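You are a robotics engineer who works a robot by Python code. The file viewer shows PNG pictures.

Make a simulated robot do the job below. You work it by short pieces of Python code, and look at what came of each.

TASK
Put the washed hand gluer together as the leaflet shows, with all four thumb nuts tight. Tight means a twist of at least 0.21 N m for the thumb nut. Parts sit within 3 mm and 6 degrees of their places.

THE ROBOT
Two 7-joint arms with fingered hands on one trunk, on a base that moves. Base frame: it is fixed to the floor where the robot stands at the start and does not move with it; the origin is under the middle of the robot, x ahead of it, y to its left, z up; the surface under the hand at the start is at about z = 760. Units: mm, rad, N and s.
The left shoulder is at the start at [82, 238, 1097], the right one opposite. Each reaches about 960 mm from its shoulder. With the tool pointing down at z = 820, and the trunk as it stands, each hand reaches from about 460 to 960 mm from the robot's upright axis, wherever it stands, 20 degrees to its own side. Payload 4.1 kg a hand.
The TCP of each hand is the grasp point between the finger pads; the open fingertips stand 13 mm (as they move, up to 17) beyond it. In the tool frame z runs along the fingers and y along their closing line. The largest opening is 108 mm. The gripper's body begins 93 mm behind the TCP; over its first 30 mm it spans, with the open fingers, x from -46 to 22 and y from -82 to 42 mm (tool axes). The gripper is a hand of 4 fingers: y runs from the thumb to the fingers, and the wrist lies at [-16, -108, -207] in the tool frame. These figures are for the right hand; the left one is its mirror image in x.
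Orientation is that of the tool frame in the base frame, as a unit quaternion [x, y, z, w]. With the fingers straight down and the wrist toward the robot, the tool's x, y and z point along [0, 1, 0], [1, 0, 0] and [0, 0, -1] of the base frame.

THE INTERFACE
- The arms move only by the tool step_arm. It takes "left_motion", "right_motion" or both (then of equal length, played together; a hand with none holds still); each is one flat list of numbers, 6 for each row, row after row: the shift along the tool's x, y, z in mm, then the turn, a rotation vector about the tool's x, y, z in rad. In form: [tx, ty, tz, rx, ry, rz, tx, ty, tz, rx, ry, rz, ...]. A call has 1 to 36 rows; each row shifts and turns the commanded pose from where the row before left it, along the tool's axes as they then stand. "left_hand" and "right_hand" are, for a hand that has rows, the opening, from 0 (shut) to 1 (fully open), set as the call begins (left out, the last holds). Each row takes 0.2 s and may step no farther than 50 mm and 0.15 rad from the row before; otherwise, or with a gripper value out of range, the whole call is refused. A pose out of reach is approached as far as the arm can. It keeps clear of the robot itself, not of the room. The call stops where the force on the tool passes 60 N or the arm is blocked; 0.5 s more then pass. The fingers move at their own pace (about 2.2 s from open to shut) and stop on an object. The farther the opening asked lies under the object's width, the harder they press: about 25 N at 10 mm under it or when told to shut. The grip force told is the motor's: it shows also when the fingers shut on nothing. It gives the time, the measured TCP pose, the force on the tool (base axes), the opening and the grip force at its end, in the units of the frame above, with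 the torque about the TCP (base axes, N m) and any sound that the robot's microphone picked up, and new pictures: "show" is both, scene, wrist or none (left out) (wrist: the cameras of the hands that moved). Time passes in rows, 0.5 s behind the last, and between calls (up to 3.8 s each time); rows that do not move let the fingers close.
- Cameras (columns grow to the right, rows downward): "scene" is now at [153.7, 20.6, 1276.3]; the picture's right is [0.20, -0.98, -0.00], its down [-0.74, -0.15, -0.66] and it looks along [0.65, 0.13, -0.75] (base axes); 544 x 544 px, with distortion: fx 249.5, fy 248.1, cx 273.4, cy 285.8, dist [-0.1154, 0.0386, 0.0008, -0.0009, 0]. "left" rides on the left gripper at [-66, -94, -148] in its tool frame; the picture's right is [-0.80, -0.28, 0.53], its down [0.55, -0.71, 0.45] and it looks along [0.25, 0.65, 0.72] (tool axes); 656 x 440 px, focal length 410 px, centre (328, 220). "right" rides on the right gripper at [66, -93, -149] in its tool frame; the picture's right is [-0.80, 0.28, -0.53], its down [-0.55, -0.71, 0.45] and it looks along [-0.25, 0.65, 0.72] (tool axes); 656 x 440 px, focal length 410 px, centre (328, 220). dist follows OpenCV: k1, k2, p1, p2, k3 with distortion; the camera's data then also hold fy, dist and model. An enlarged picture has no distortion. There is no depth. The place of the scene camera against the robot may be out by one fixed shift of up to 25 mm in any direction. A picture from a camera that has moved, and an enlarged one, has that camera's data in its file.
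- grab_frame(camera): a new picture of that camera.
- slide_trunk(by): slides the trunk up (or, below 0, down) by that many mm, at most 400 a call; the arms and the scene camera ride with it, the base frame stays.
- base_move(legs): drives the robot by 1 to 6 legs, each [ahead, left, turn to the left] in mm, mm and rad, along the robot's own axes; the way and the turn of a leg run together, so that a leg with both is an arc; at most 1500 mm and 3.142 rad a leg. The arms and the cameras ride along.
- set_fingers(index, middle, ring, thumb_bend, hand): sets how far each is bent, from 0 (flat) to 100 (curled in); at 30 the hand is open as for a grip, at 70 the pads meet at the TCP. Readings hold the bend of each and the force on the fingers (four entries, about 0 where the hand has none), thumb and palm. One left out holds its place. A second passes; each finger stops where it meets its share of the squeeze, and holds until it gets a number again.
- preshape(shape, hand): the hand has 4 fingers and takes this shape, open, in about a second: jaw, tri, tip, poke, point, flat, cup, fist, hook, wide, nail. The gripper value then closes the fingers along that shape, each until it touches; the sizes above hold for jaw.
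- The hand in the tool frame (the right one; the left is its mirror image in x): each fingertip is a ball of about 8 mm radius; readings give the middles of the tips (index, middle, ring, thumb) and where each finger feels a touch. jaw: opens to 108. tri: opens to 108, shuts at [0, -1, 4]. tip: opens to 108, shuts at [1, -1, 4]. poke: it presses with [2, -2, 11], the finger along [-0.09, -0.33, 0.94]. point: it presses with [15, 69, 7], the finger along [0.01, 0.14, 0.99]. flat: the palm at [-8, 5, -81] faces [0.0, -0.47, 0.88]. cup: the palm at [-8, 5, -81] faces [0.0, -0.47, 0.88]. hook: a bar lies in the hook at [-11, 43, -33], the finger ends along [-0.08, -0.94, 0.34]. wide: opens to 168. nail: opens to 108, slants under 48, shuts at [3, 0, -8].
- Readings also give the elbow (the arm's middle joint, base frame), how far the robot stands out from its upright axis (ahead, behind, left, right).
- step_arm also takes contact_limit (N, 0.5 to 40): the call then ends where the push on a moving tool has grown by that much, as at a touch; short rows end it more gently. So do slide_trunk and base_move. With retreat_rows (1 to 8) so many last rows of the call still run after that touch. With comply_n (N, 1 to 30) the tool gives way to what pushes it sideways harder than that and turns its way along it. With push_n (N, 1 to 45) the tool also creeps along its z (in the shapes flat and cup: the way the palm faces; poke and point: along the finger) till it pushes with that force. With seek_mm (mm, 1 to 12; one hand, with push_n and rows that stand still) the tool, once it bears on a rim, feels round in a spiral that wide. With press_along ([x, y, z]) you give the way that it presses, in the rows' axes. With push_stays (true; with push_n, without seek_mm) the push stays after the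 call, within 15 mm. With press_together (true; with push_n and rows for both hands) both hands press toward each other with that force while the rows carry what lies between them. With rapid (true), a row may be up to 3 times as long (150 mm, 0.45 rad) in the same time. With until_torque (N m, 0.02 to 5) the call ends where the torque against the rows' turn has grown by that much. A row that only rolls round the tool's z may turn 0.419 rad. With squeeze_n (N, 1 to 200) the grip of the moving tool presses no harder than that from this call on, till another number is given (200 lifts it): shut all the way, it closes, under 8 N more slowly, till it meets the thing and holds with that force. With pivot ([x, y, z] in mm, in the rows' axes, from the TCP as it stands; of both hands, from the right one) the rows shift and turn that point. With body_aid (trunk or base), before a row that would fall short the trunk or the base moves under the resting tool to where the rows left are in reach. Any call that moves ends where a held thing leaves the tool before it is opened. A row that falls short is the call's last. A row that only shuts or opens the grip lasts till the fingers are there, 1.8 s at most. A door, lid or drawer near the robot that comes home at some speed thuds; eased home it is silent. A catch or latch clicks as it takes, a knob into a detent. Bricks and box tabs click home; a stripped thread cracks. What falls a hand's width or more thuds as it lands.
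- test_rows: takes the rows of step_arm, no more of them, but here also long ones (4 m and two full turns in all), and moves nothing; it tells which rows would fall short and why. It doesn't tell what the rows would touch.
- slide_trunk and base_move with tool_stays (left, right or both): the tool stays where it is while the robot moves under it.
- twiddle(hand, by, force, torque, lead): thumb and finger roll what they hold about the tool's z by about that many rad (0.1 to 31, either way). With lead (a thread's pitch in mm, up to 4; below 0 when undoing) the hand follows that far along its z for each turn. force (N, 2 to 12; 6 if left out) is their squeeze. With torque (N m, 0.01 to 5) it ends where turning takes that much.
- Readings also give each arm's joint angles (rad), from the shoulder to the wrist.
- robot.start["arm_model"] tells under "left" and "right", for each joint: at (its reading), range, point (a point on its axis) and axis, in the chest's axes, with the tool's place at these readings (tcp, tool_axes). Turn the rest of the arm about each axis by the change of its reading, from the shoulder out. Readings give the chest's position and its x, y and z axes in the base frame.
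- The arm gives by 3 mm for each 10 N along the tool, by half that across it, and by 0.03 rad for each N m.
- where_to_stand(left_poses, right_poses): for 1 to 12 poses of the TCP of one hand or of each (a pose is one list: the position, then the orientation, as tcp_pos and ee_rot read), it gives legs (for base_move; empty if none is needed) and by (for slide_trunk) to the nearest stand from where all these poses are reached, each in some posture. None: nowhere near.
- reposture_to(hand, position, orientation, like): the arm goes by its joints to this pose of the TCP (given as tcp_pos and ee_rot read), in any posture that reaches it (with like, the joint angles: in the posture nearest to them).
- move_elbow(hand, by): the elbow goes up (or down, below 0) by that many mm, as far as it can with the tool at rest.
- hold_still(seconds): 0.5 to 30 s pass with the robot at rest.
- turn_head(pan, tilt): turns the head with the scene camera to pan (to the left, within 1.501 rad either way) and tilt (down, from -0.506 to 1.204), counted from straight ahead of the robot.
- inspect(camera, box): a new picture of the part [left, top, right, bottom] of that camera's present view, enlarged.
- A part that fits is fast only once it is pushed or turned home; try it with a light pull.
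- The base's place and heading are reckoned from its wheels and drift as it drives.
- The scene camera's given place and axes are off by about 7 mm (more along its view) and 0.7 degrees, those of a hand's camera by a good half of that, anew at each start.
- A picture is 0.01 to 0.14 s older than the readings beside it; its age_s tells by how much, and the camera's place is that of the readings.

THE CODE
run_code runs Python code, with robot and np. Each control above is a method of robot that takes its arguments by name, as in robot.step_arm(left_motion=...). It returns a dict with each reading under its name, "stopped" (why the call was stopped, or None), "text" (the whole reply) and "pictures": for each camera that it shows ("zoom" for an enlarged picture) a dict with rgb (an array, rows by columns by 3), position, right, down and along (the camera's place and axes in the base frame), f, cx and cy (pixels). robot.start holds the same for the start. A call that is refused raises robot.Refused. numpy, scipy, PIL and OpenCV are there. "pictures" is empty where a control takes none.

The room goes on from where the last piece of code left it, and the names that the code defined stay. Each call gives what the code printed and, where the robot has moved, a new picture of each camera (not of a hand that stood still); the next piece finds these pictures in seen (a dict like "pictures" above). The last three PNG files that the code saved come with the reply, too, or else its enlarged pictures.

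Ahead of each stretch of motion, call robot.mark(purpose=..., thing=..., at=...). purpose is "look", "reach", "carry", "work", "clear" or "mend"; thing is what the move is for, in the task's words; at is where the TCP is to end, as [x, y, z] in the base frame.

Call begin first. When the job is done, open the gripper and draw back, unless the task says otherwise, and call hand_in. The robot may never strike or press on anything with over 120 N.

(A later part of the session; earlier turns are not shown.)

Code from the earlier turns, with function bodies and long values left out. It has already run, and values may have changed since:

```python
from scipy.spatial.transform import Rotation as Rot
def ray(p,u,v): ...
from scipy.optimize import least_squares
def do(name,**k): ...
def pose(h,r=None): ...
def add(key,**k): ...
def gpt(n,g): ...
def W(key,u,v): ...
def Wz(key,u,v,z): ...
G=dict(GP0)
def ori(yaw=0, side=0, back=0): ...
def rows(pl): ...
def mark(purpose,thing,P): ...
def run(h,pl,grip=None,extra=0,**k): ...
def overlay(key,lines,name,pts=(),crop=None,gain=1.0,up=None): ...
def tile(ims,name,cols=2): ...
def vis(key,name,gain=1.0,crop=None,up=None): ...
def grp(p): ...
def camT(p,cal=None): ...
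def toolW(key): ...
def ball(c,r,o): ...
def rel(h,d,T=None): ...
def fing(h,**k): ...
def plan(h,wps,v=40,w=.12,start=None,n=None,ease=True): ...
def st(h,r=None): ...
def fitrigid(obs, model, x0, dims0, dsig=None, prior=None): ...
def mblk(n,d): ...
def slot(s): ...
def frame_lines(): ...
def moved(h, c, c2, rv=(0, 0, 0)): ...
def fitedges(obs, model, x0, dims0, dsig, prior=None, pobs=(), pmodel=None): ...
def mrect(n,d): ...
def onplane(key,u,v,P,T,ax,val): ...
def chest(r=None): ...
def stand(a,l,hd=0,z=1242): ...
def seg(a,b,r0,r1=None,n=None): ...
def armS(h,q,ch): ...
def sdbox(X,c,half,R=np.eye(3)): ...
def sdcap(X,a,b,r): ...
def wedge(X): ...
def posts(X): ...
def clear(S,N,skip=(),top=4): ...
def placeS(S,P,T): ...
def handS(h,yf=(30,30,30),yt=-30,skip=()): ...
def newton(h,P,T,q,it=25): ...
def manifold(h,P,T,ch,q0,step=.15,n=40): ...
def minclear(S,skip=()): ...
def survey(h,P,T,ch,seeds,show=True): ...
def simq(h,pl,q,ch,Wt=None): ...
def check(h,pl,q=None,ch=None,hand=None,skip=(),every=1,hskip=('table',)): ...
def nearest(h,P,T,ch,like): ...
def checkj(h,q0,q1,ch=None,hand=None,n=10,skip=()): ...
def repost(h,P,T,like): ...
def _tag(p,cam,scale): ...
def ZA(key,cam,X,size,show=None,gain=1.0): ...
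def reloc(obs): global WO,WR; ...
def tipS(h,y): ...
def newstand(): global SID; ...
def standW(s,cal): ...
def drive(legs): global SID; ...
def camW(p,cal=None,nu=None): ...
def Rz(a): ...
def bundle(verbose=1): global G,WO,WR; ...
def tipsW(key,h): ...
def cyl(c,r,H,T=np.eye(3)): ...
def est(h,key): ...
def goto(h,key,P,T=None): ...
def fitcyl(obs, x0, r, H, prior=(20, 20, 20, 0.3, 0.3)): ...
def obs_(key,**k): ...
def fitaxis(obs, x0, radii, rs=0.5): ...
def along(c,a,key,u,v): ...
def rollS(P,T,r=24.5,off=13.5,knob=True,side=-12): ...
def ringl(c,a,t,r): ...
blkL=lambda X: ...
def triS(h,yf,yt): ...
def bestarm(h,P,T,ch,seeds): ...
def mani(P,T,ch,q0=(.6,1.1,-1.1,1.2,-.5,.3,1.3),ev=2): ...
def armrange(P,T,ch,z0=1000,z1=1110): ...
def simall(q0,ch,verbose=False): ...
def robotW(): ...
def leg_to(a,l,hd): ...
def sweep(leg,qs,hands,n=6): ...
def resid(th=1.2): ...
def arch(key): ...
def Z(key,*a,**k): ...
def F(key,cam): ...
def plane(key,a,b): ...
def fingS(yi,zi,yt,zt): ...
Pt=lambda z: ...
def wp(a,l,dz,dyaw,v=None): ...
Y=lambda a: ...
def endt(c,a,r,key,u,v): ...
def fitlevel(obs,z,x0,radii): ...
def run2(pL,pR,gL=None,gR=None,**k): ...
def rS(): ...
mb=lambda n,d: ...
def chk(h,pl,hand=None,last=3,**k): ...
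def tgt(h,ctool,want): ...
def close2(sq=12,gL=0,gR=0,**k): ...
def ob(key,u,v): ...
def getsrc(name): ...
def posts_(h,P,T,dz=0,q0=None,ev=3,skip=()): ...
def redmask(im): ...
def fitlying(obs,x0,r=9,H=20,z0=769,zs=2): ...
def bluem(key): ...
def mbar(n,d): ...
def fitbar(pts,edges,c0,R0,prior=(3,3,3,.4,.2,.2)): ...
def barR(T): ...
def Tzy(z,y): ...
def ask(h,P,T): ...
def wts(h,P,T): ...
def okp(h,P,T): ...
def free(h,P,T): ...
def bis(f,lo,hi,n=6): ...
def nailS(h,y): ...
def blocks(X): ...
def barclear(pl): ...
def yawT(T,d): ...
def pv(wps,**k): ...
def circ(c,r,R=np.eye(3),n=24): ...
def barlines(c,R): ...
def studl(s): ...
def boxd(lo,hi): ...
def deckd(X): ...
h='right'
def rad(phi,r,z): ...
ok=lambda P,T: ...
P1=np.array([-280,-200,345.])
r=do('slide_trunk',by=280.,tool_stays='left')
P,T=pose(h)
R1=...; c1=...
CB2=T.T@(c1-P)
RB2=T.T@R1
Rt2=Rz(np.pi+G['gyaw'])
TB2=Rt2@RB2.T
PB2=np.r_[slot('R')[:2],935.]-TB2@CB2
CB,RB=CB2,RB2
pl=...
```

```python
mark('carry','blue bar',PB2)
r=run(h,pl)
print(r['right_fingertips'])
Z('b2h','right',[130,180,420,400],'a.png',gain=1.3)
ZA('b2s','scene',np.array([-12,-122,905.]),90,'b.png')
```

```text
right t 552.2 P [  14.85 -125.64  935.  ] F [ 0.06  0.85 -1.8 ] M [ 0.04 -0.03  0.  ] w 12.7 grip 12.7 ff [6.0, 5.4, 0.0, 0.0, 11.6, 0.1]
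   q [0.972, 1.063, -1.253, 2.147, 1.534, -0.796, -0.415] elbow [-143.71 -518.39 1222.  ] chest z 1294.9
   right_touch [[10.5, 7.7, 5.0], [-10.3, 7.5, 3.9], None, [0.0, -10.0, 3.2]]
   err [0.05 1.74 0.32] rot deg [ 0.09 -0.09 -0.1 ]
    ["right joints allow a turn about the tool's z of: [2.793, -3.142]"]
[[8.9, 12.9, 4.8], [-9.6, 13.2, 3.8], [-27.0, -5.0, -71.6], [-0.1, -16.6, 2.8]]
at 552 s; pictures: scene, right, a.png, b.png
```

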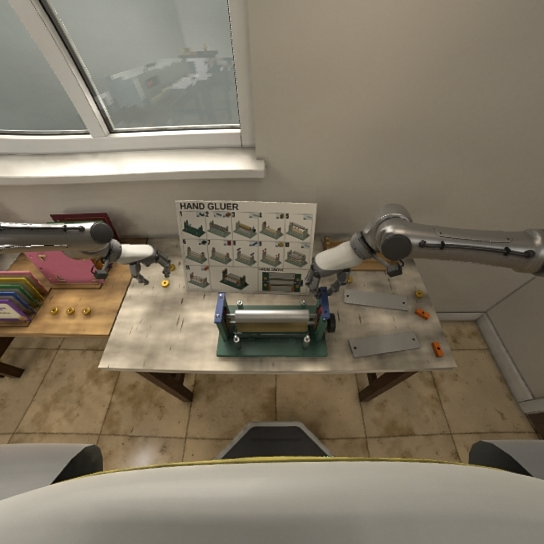

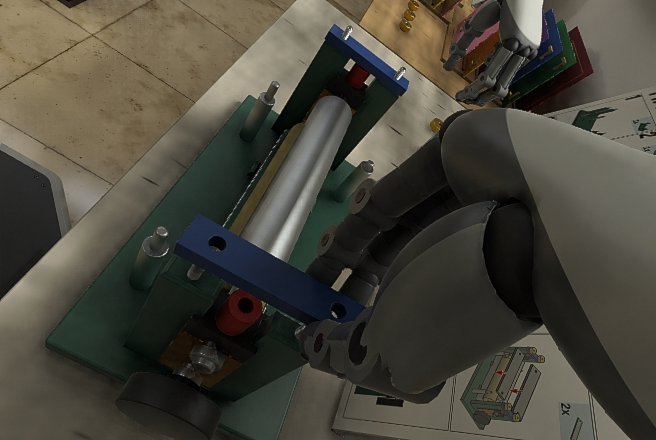

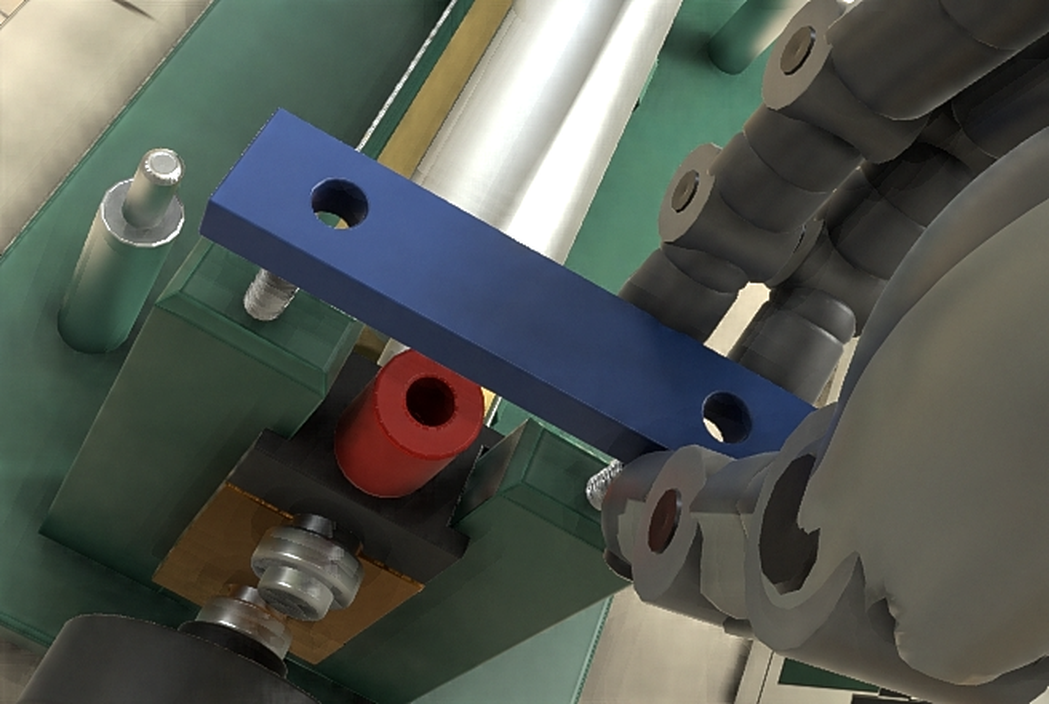

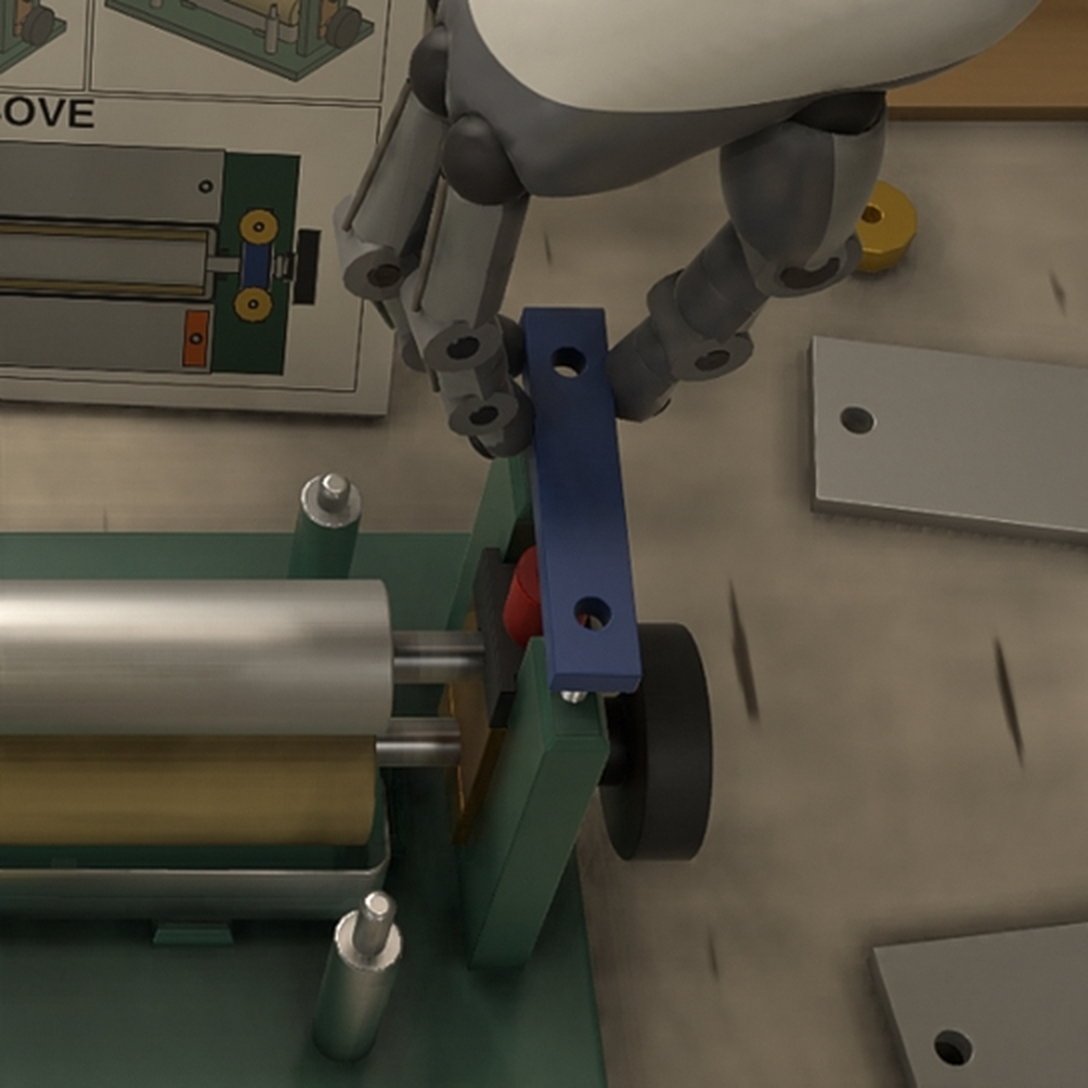

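```python
add('b2h',pin_RF=(163,164),pcham_RFo=(156,307),picham_RFo=(322,401),pfoot_RFo=(38,532),picham_RBo=(497,494))
add('b2s',pin_RF=(378,902),pin_RB=(334,483),pcham_RFo=(610,748),pfoot_RFo=(526,966),pfoot_RFi=(472,967))
bundle(1)
P,T=pose(h)
c,R=fitbar([('b2h','hole',339,203),('b2h','hole2',727,417),('b2h','ct',280,108),('b2h','ci',208,200),('b2h','cib',199,233),('b2s','hole',592,612),('b2s','hole2',568,360),('b2s','ci',641,673),('b2s','ct',551,676),('b2s','dt',524,308),('b2s','di',603,308)],
  [('b2h','ci',670,448),('b2h','ct',812,408),('b2h','cib',624,463)],P+T@CB,T@RB)
print('pred',P+T@CB)
for n,s in(('hole','stud_RF'),('hole2','stud_RB')):print(n,c+R@np.array(mbar(n,0))+R@[0,0,-8.3],gpt(s,G))
print(np.degrees(Rot.from_matrix(R@Rt2.T).as_rotvec()))
overlay('b2h',barlines(c,R)+studl('RF')+studl('RB'),'a.png',gain=1.3);overlay('b2s',barlines(c,R)+studl('RF')+studl('RB'),'b.png',crop=(400,250,800,850))
```

```text
d5 [ 0.15 -1.05  2.36] +- [0.29 0.4  0.6 ]
{'gx': -12.7, 'gy': 7.6, 'gyaw': -0.0098, 'zb': 775.7, 'sz': 918.5} rms 0.27
  off ('b1s', 'pcham_LFi', 568, 768) [ 2.06 -0.53]
centre [ -13.16 -126.57  933.06] roll/pitch/yaw [ 2.97  5.04 -1.37] sd [0.07 0.06 0.11] [0.78 0.16 0.1 ] rms 1.16
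pred [ -13.96 -125.63  935.27]
hole [ -42.29 -126.    922.1 ] [ -43.99 -127.18  918.54]
hole2 [  17.44 -128.    927.5 ] [  16.03 -127.76  918.54]
[-2.93 -5.1  -1.47]
at 552 s; pictures: a.png, b.png
```

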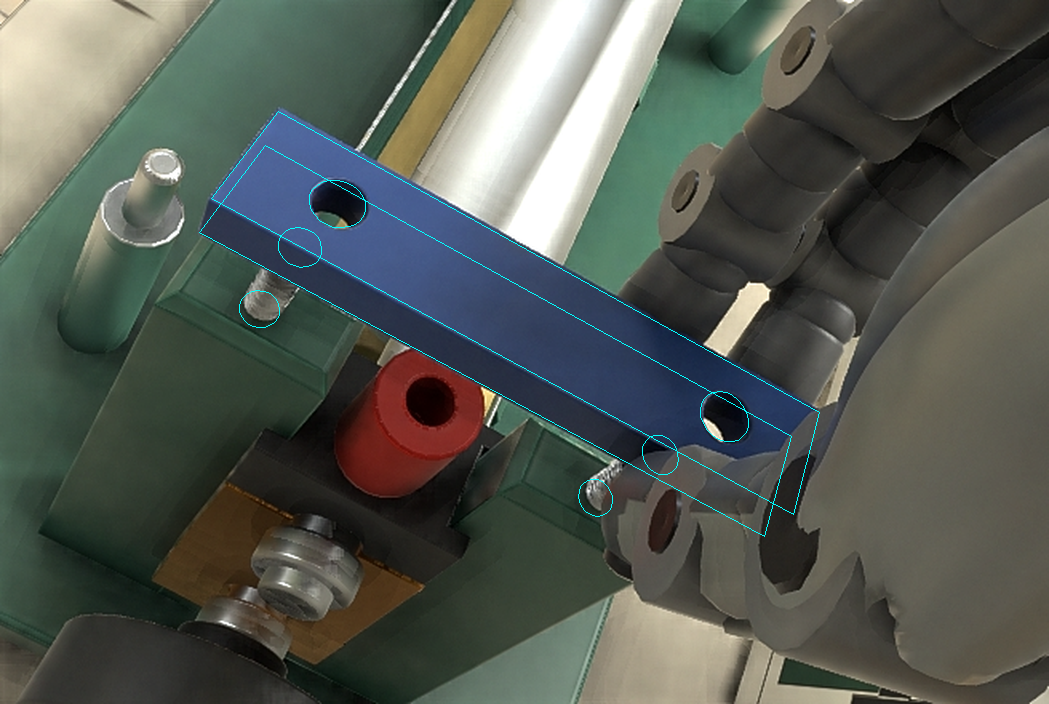

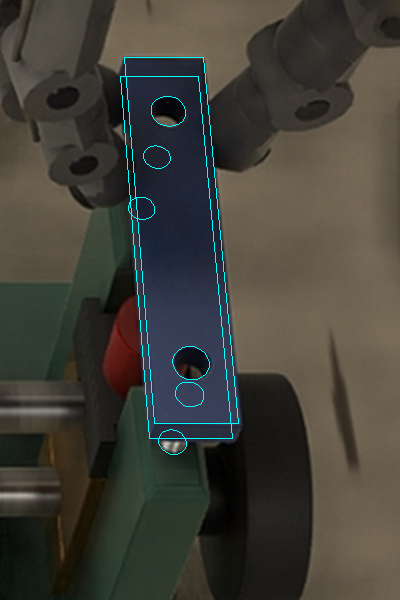

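```python
P,T=pose(h)
dR=Rot.from_rotvec(np.radians([2.0,5.1,1.47])).as_matrix()
tc=np.r_[slot('R')[:2],c[2]-2]
T1=dR@T;P1=tc+dR@(P-c)
print(P1-P)
mark('carry','blue bar',P1-[0,0,25])
pl=plan(h,[(P1,T1,2),(P1-[0,0,3],T1,2),(P1-[0,0,12],T1,3),(P1-[0,0,26],T1,4)],w=.04,ease=False)
r=run(h,pl,contact_limit=3.5)
print(r['right_fingertips'])
Z('b2h2','right',[130,180,420,400],'a.png',gain=1.3)
```

```text
[-0.79 -0.21 -4.45]
STOPPED: stopped in row 12 (right hand): the force on the tool changed by as much as was asked; the commanded pose now lies on the row's line, as far along as the tool got
right t 555.4 P [  13.26 -126.9   906.6 ] F [0.2  1.66 0.3 ] M [ 0.01 -0.02 -0.06] w 13.0 grip 12.6 ff [7.4, 5.8, 0.0, 0.0, 11.7, 0.0]
   q [0.944, 1.012, -1.243, 2.03, 1.691, -0.827, -0.569] elbow [-136.36 -509.53 1202.7 ] chest z 1294.9
   right_touch [[10.8, 8.1, 4.2], [-10.4, 7.9, 4.5], None, [-0.4, -9.8, 3.2]]
   err [-0.77 -1.06  2.05] rot deg [-0.55 -0.15 -0.11]
    ["right joints allow a turn about the tool's z of: [2.793, -2.967]", "stopped in row 12 (right hand): the force on the tool changed by as much as was asked; the commanded pose now lies on the row's line, as far along as the tool got"]
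[[10.8, 13.0, 3.1], [-9.6, 13.2, 3.8], [-27.0, -5.0, -71.6], [-0.1, -16.6, 2.8]]
at 555 s; pictures: scene, right, a.png
```

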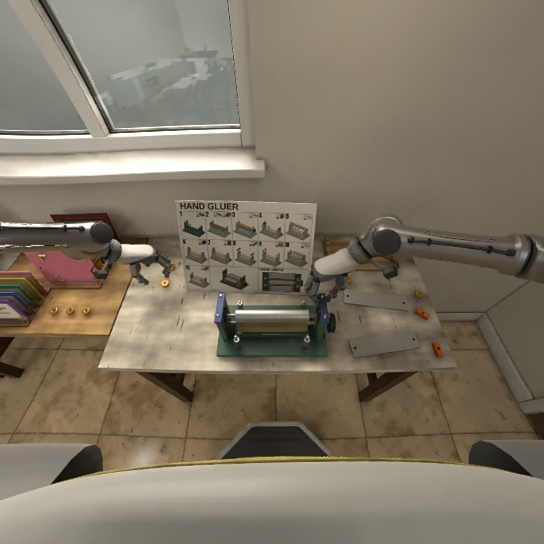

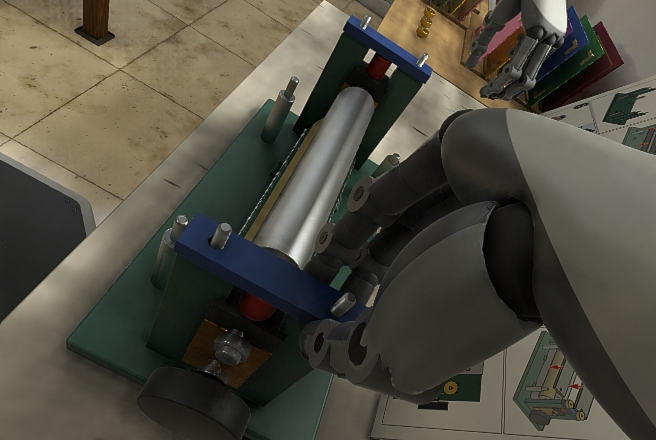

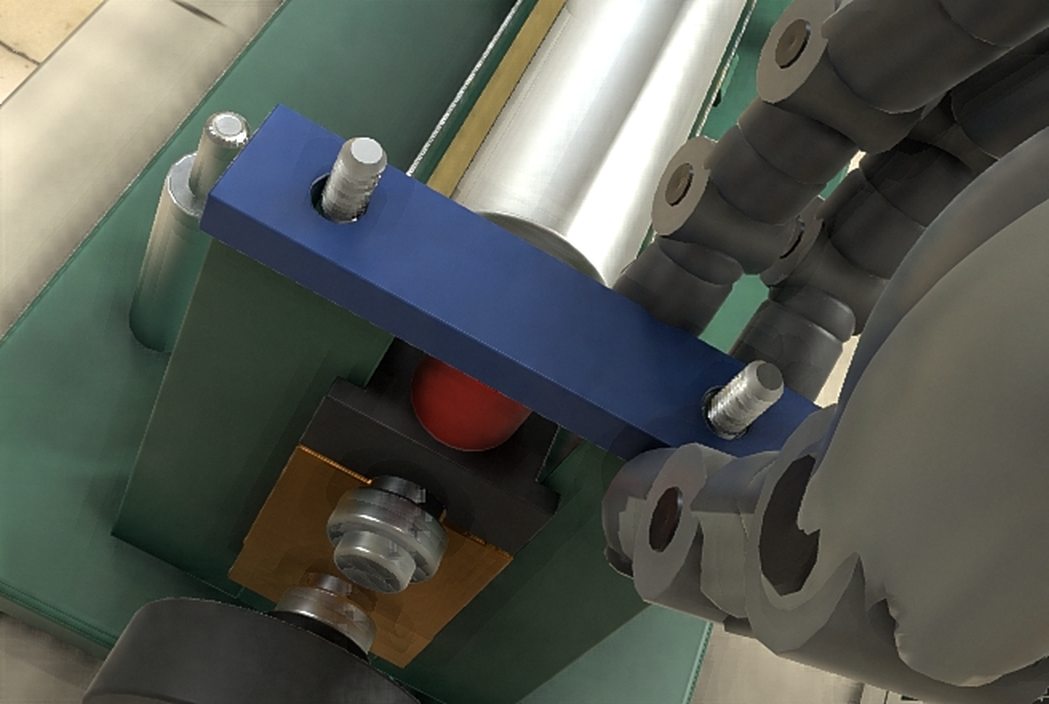

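```python
add('b2h2',stud_RF=(367,150),stud_RB=(767,377),pin_RF=(227,125),pfoot_RFo=(112,533))
def nutfit(key,verts,hole=None,z=773.7):
    X=np.array([Wz(key,u,v,z) for u,v in verts])
    def res(x):
        d=X[:,:2]-x[:2];a=np.arctan2(d[:,1],d[:,0]);k=np.round((a-x[3])/(np.pi/6));aa=x[3]+k*np.pi/6
        return (d-x[2]*np.c_[np.cos(aa),np.sin(aa)]).ravel()
    c0=Wz(key,*hole,z)[:2] if hole else X[:,:2].mean(0)
    best=min((least_squares(res,np.r_[c0,14,a0]) for a0 in np.radians([0,10,20])),key=lambda s:s.cost)
    x=best.x;print('centre',x[:2].round(1),'hole',c0.round(1),'R',x[2].round(2),'flat normal',(np.degrees(x[3])+15)%30,'rms',np.sqrt(np.mean(best.fun**2)).round(2));return x
nutfit('n1',[(530,168),(616,202),(679,280),(706,380),(530,572),(345,343),(371,243),(438,180)],(528,360))
ZA('nA','left',np.array([166.7,382,773.7]),60,'a.png')
ZA('lf9','scene',np.array([140,30,880.]),90,'b.png')
ZA('nAs','scene',np.array([190,380,773.]),50,'c.png')
```

```text
centre [ 178.9 -265.3] hole [ 178.7 -265.2] R 13.59 flat normal 18.00855641717257 rms 0.08
at 555 s; pictures: a.png, b.png, c.png
```

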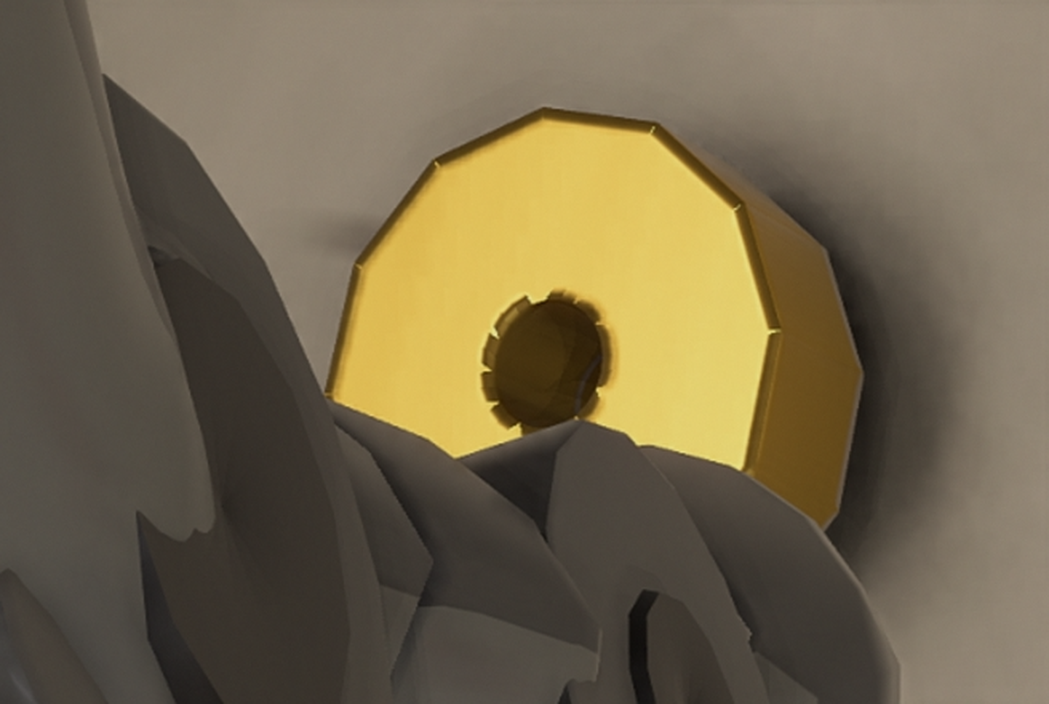

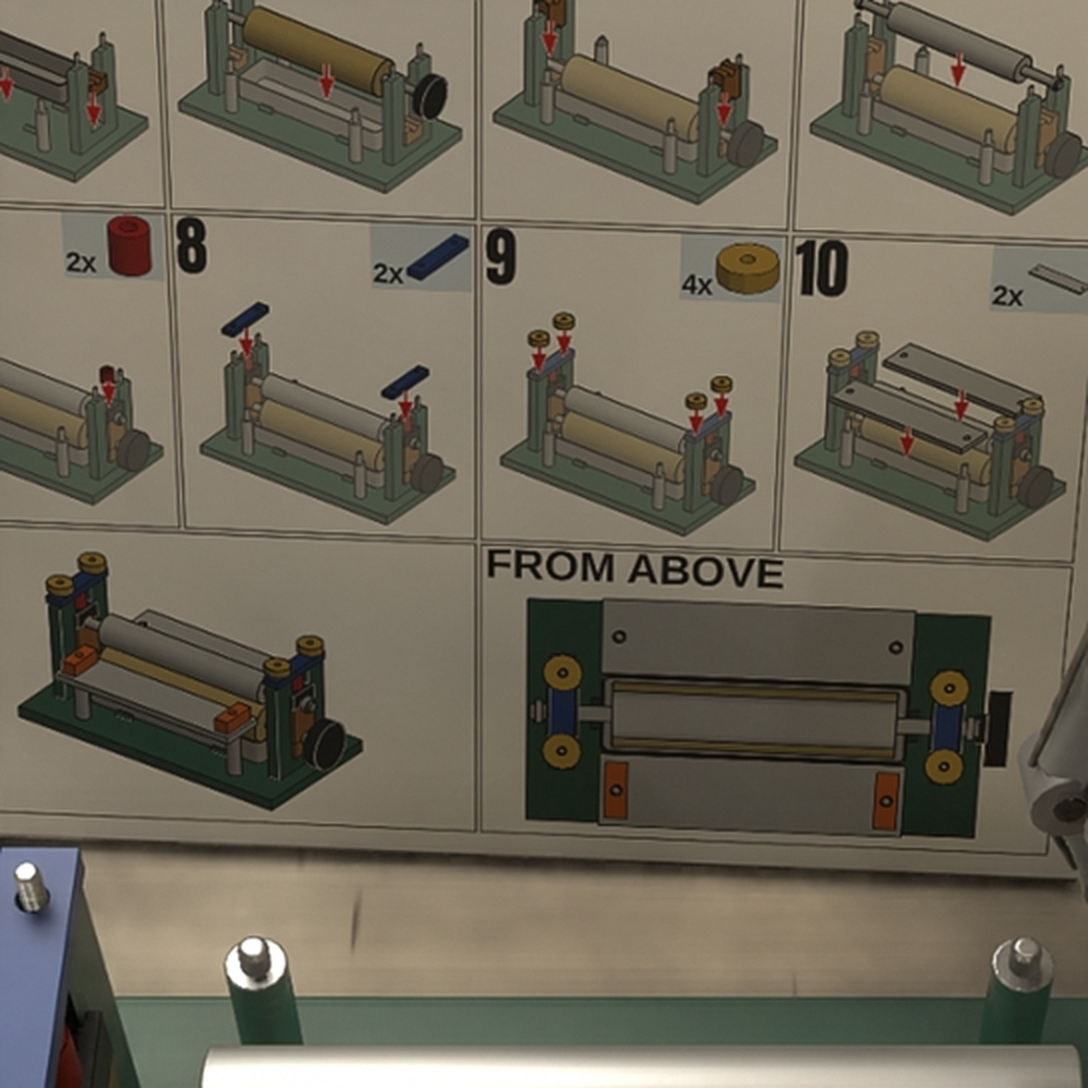

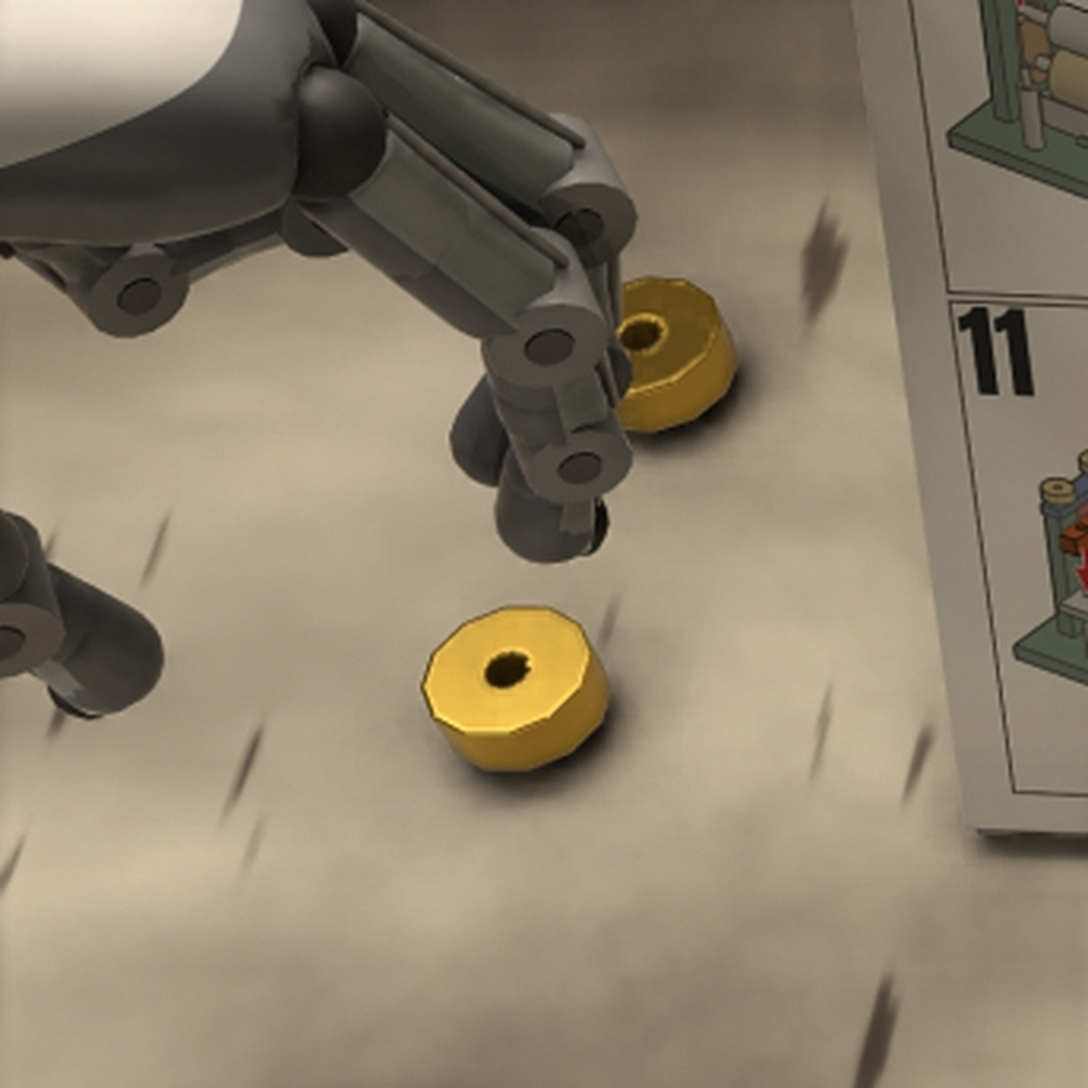

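```python
xA=nutfit('nA',[(545,108),(653,128),(740,207),(778,331),(358,265),(437,163),(326,396)],(546,365))
h='right';P,T=pose(h)
N1=np.array([178.8,-265.3,773.7]);TN=ori(78)
PH=N1+[0,0,38]-TN@[1,0,0]
pl=plan(h,[(P+[0,0,24],T,12),(P+[12,-45,40],T,30),((130,-245,880),TN),(PH,TN,30)])
q=chk(h,pl,hand=triS(h,30,-30),hskip=())
mark('clear','blue bar',pl[7][0])
r=run(h,[pl[0]]*3+pl,grip=0.45)
mark('reach','thumb nut',N1)
r=do('preshape',shape='tip',hand=h)
ZA('n1b','right',N1,60,'a.png')
ZA('br','scene',np.array([-12,-122,905.]),90,'b.png')
```

```text
centre [165.6 382.5] hole [165.6 382.5] R 13.71 flat normal 29.37213459932631 rms 0.09
right 14 rows; min lim 0.45 min clear [(15, 'thumb', 'posts', '0'), (16, 'thumb', 'posts', '1')] q_end [ 0.89  0.87 -1.15  1.33  1.85 -0.85 -1.05]
right t 560.4 P [ 179.2 -265.3  812.1] F [ 0.02 -0.45  0.2 ] M [-0.02 -0.01 -0.01] w 48.1 grip 0.1 ff [0.0, 0.1, 0.0, 0.1, 0.0, 0.0]
   q [0.876, 0.874, -1.129, 1.332, 1.84, -0.859, -1.045] elbow [-127.96 -480.51 1161.1 ] chest z 1293.6
   err [-0.58  0.21  0.4 ] rot deg [ 0.29  0.15 -0.03]
    ["right joints allow a turn about the tool's z of: [0.349, -1.047]"]
at 561 s; pictures: scene, right, a.png, b.png
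```

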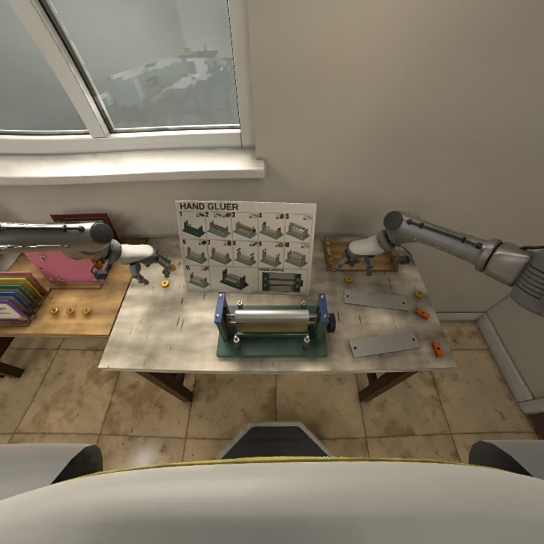

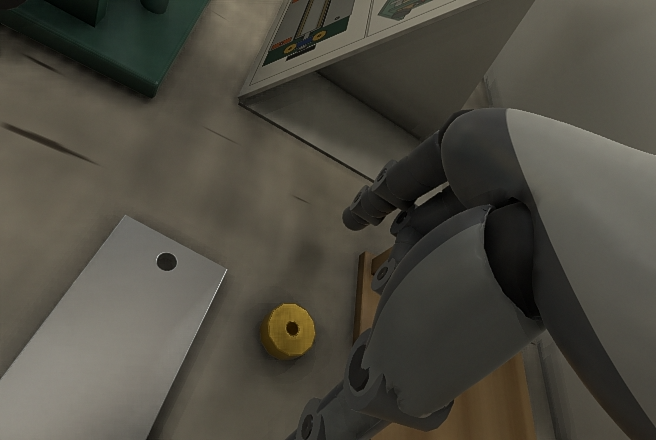

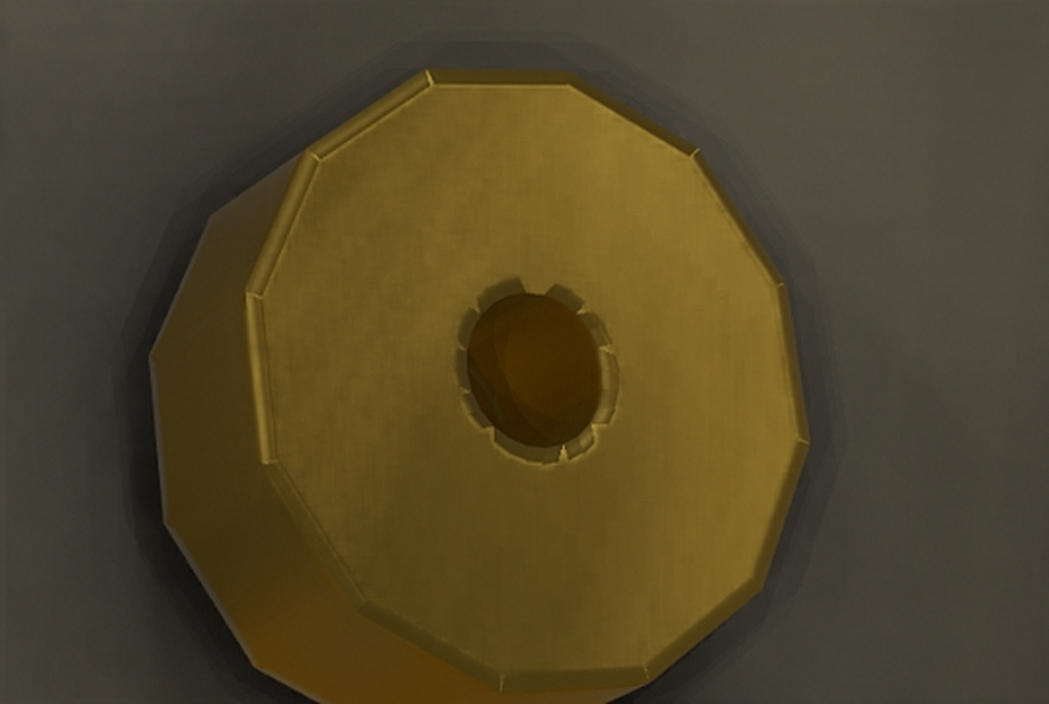

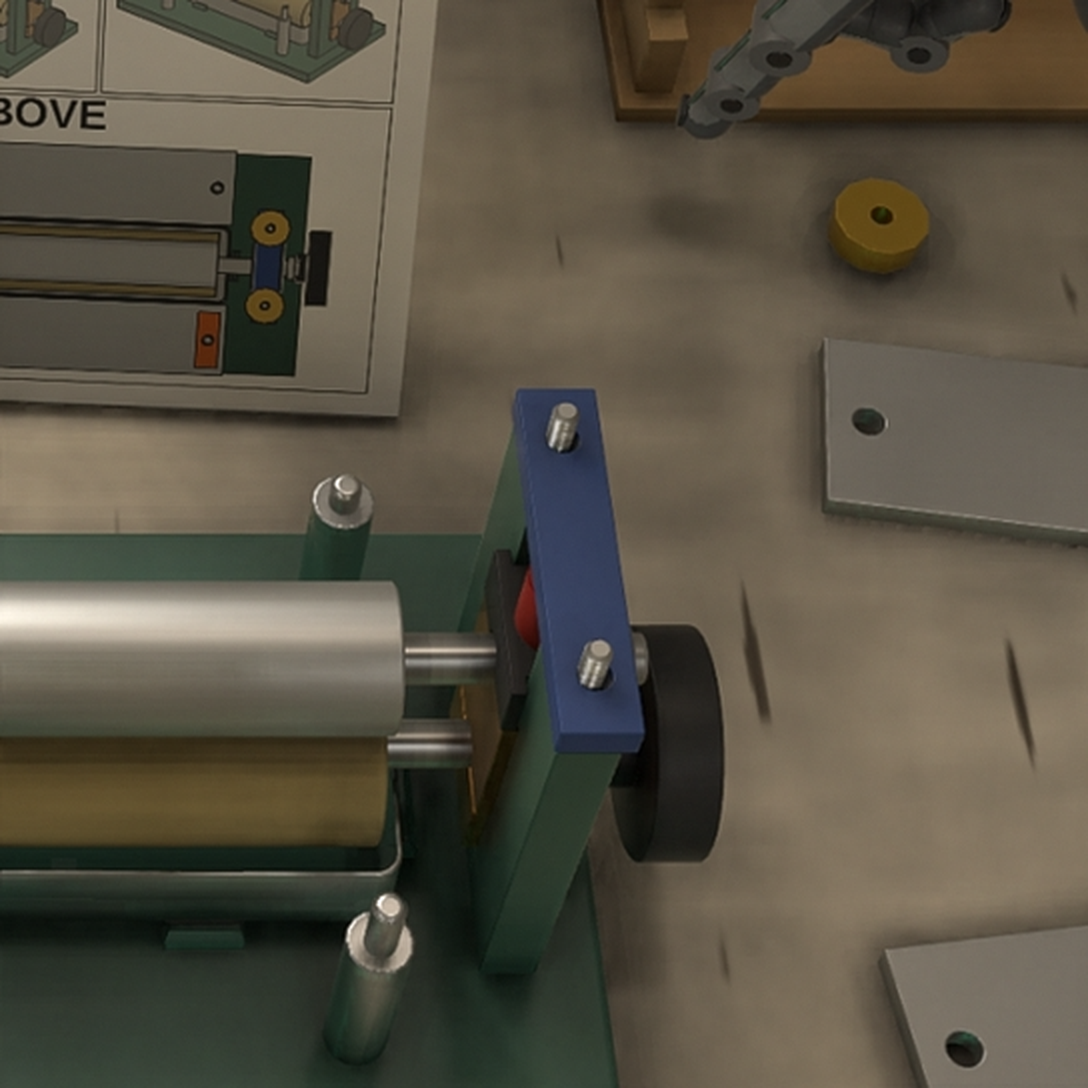

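```python
add('br',stud_RF=(600,649),stud_RB=(567,411),pin_RF=(390,904),pin_RB=(347,485))
x=nutfit('n1b',[(430,78),(572,80),(695,152),(779,285),(803,442),(758,586),(647,673),(502,684),(362,608),(268,462),(254,295),(313,156)],(536,369))
yaw=(np.degrees(x[3])+15)%30+60
TN=ori(yaw);PN=np.r_[x[:2],773.6]-TN@[0.3,0,0]
mark('reach','thumb nut',PN)
pl=plan(h,[(PN+[0,0,14],TN,6),(PN,TN,4)])
r=run(h,pl,grip=0.42,contact_limit=4)
print(r['right_fingertips'])
Z('n1c','right',[250,230,430,360],'a.png',gain=1.5)
```

```text
centre [ 179.1 -265.8] hole [ 179.1 -265.8] R 13.61 flat normal 18.017199544356984 rms 0.07
right t 563.9 P [ 178.84 -265.36  772.8 ] F [ 0.09 -0.04  1.6 ] M [ 0.02 -0.04  0.  ] w 45.0 grip 0.0 ff [1.6, 0.0, 0.0, 0.0, 0.4, 0.1]
   q [0.84, 0.801, -1.11, 1.215, 1.84, -0.859, -1.134] elbow [-128.27 -460.29 1134.5 ] chest z 1293.6
   right_touch [[4.2, 32.0, 13.1], None, None, [1.0, -35.0, 13.2]]
   err [-0.53  0.55 -0.8 ] rot deg [ 0.36  0.   -0.04]
    ["right joints allow a turn about the tool's z of: [0.349, -0.698]"]
[[0.1, 30.3, 3.9], [-9.6, -4.3, -49.6], [-26.9, -7.4, -59.7], [-2.2, -31.0, 3.2]]
at 564 s; pictures: scene, right, a.png
```

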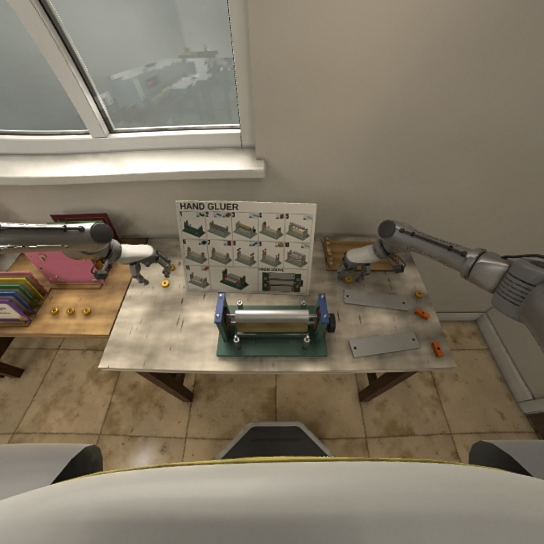

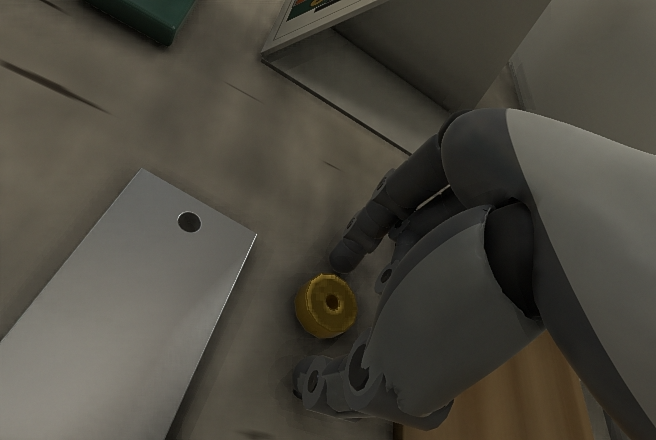

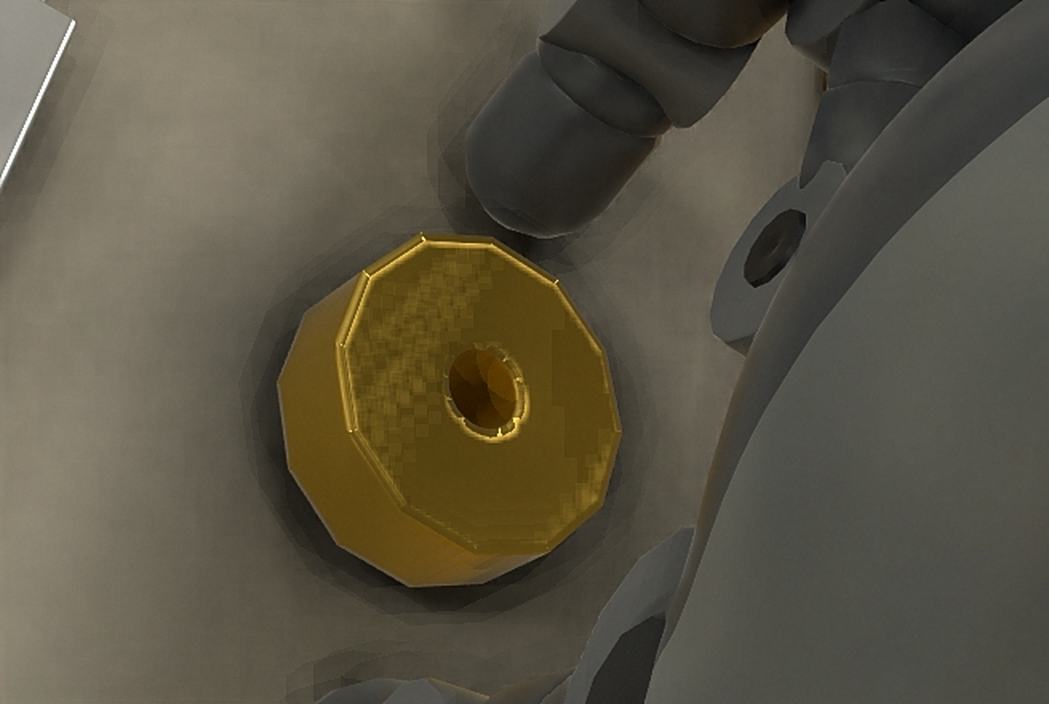

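```python
P,T=pose(h)
def nut3(key,verts,c0,R0=np.eye(3),bot=(),prior=(3,3,3,.3,.3,.3),Rn=13.62,extra=()):
    # free 6-dof fit of the 12-gon top (vertices), bot = vertices on the disc's lower rim
    rs=[(ray(*W(key,u,v)),0) for u,v in verts]+[(ray(*W(key,u,v)),1) for u,v in bot]+[(ray(*W(k,u,v)),b) for k,u,v,b in extra]
    def res(x):
        R=Rot.from_rotvec([x[3],x[4],0]).as_matrix()@R0@Rz(x[5]);o=[]
        for (p,d),b in rs:
            if b==2:V=x[:3][None]
            else:
                a=np.arange(12)*np.pi/6;rr=Rn+(.25 if b else 0);V=x[:3]+np.c_[rr*np.cos(a),rr*np.sin(a),np.full(12,-9.8*b)]@R.T
            e=V-p;e=e-np.outer(e@d,d);o+=list(e[np.argmin((e**2).sum(1))]/.1)
        return np.r_[o,(x-np.r_[c0,0,0,0])/prior]
    s=min((least_squares(res,np.r_[c0,0,0,a0]) for a0 in np.radians([-10,0,10])),key=lambda s:s.cost);sd=np.sqrt(np.diag(np.linalg.inv(s.jac.T@s.jac)))
    R=Rot.from_rotvec([s.x[3],s.x[4],0]).as_matrix()@R0@Rz(s.x[5])
    print('nut top',s.x[:3].round(2),'tilt',np.degrees(s.x[3:5]).round(1),'vertex ang',(np.degrees(np.arctan2(R[1,0],R[0,0]))%30).round(1),'sd',sd[:3].round(2),np.degrees(sd[3:]).round(1),'rms',np.sqrt(np.mean(s.fun[:-6]**2)).round(2));return s.x[:3],R
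c,R=nut3('n1c',[(424,238),(493,243),(556,283),(604,351),(618,430),(601,504),(549,548),(477,547),(406,506),(352,430),(342,346),(367,275)],[179,-265.8,773.7],bot=[(278,384),(290,469),(338,545),(411,585)])
print(T.T@(c-P))
```

```text
nut top [ 178.22 -265.    773.95] tilt [-0.6  0.2] vertex ang 2.9 sd [0.18 0.16 0.32] [0.3 0.3 0.2] rms 0.8
[ 0.69  0.23 -1.15]
at 564 s; pictures: none, as the robot has not moved
```

```python
P,T=pose(h)
P1=P+T@[0.8,0,-0.7]
r=run(h,[(P,T),(P1,T)],grip=0,extra=1,squeeze_n=7)
print(r['right_fingertips'])
Z('n1d','right',[250,230,430,360],'a.png',gain=1.5)
```

```text
right t 564.7 P [ 178.87 -265.04  772.6 ] F [0.96 0.66 1.2 ] M [ 0.07 -0.04  0.01] w 31.3 grip 0.1 ff [1.7, 0.1, 0.0, 0.1, 0.1, 0.1]
   q [0.838, 0.805, -1.11, 1.223, 1.838, -0.857, -1.129] elbow [-129.13 -461.   1136.4 ] chest z 1293.6
   right_touch [[3.3, 26.0, 13.9], None, None, None]
   err [ 0.81  0.15 -0.9 ] rot deg [0.04 0.11 0.  ]
    ["right joints allow a turn about the tool's z of: [0.349, -0.698]"]
[[0.2, 23.4, 5.6], [-9.6, -4.3, -49.6], [-26.9, -7.4, -59.7], [-1.0, -23.4, 2.3]]
at 565 s; pictures: scene, right, a.png
```

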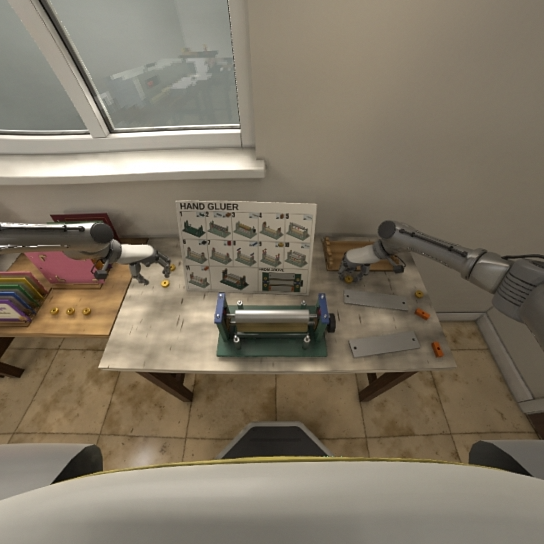

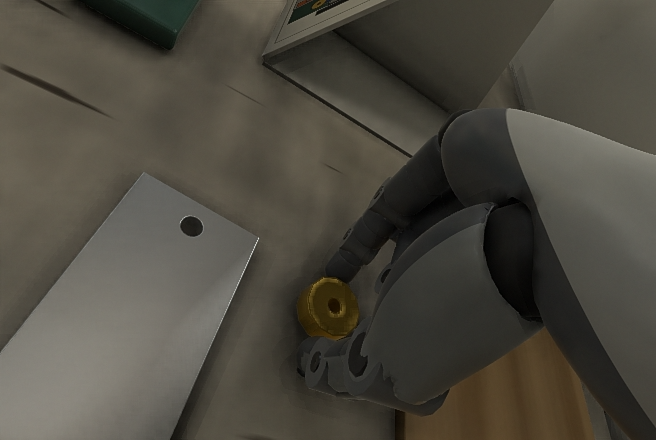

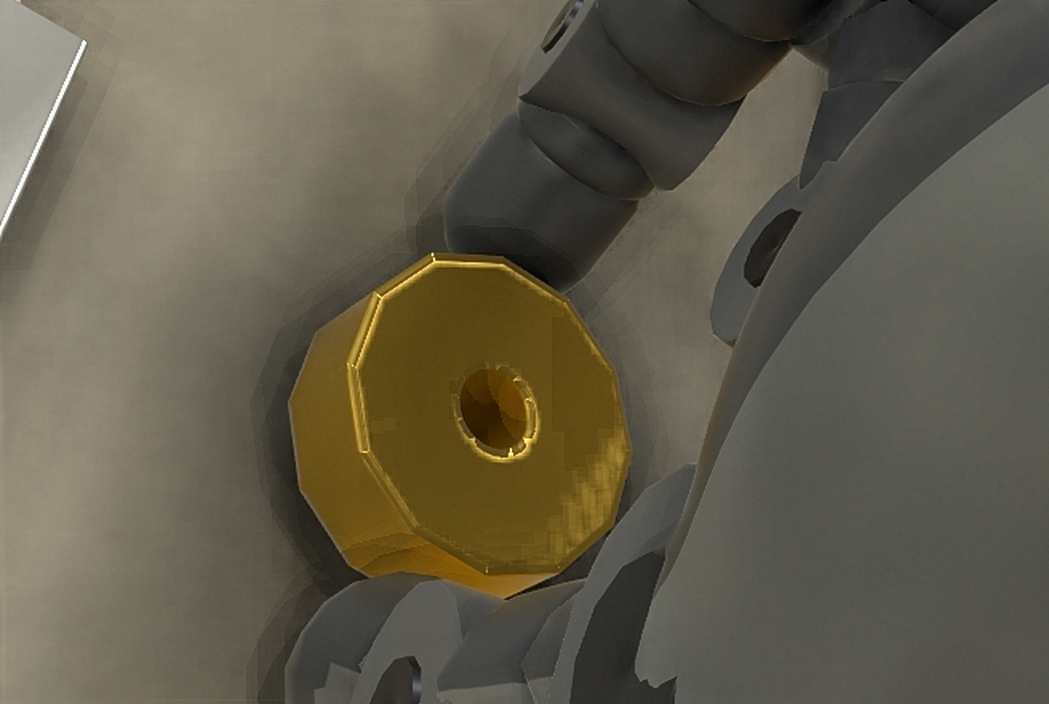

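```python
P,T=pose(h)
mark('carry','thumb nut',P+[0,0,25])
pl=plan(h,[(P+[0,0,6],T,3),(P+[-3,2,25],T,8)])
r=run(h,[pl[0]]*3+pl)
print(r['right_fingertips'])
Z('n1e','right',[250,230,430,360],'a.png',gain=1.5)
```

```text
right t 567.3 P [ 176.65 -264.14  796.9 ] F [ 0.44  0.24 -0.2 ] M [ 0.03  0.03 -0.01] w 23.1 grip 7.0 ff [6.7, 0.1, 0.0, 0.1, 6.7, 0.0]
   q [0.864, 0.859, -1.14, 1.312, 1.84, -0.841, -1.065] elbow [-130.24 -471.7  1154.8 ] chest z 1293.5
   right_touch [[1.3, 11.8, 4.1], None, None, [-1.0, -13.9, 3.2]]
   err [ 0.77 -1.1  -0.7 ] rot deg [-0.11  0.04  0.  ]
    ["right joints allow a turn about the tool's z of: [0.349, -1.047]"]
[[-0.3, 17.6, 3.7], [-8.9, -1.6, -63.3], [-26.9, -4.8, -70.9], [-1.1, -20.0, 3.2]]
at 567 s; pictures: scene, right, a.png
```

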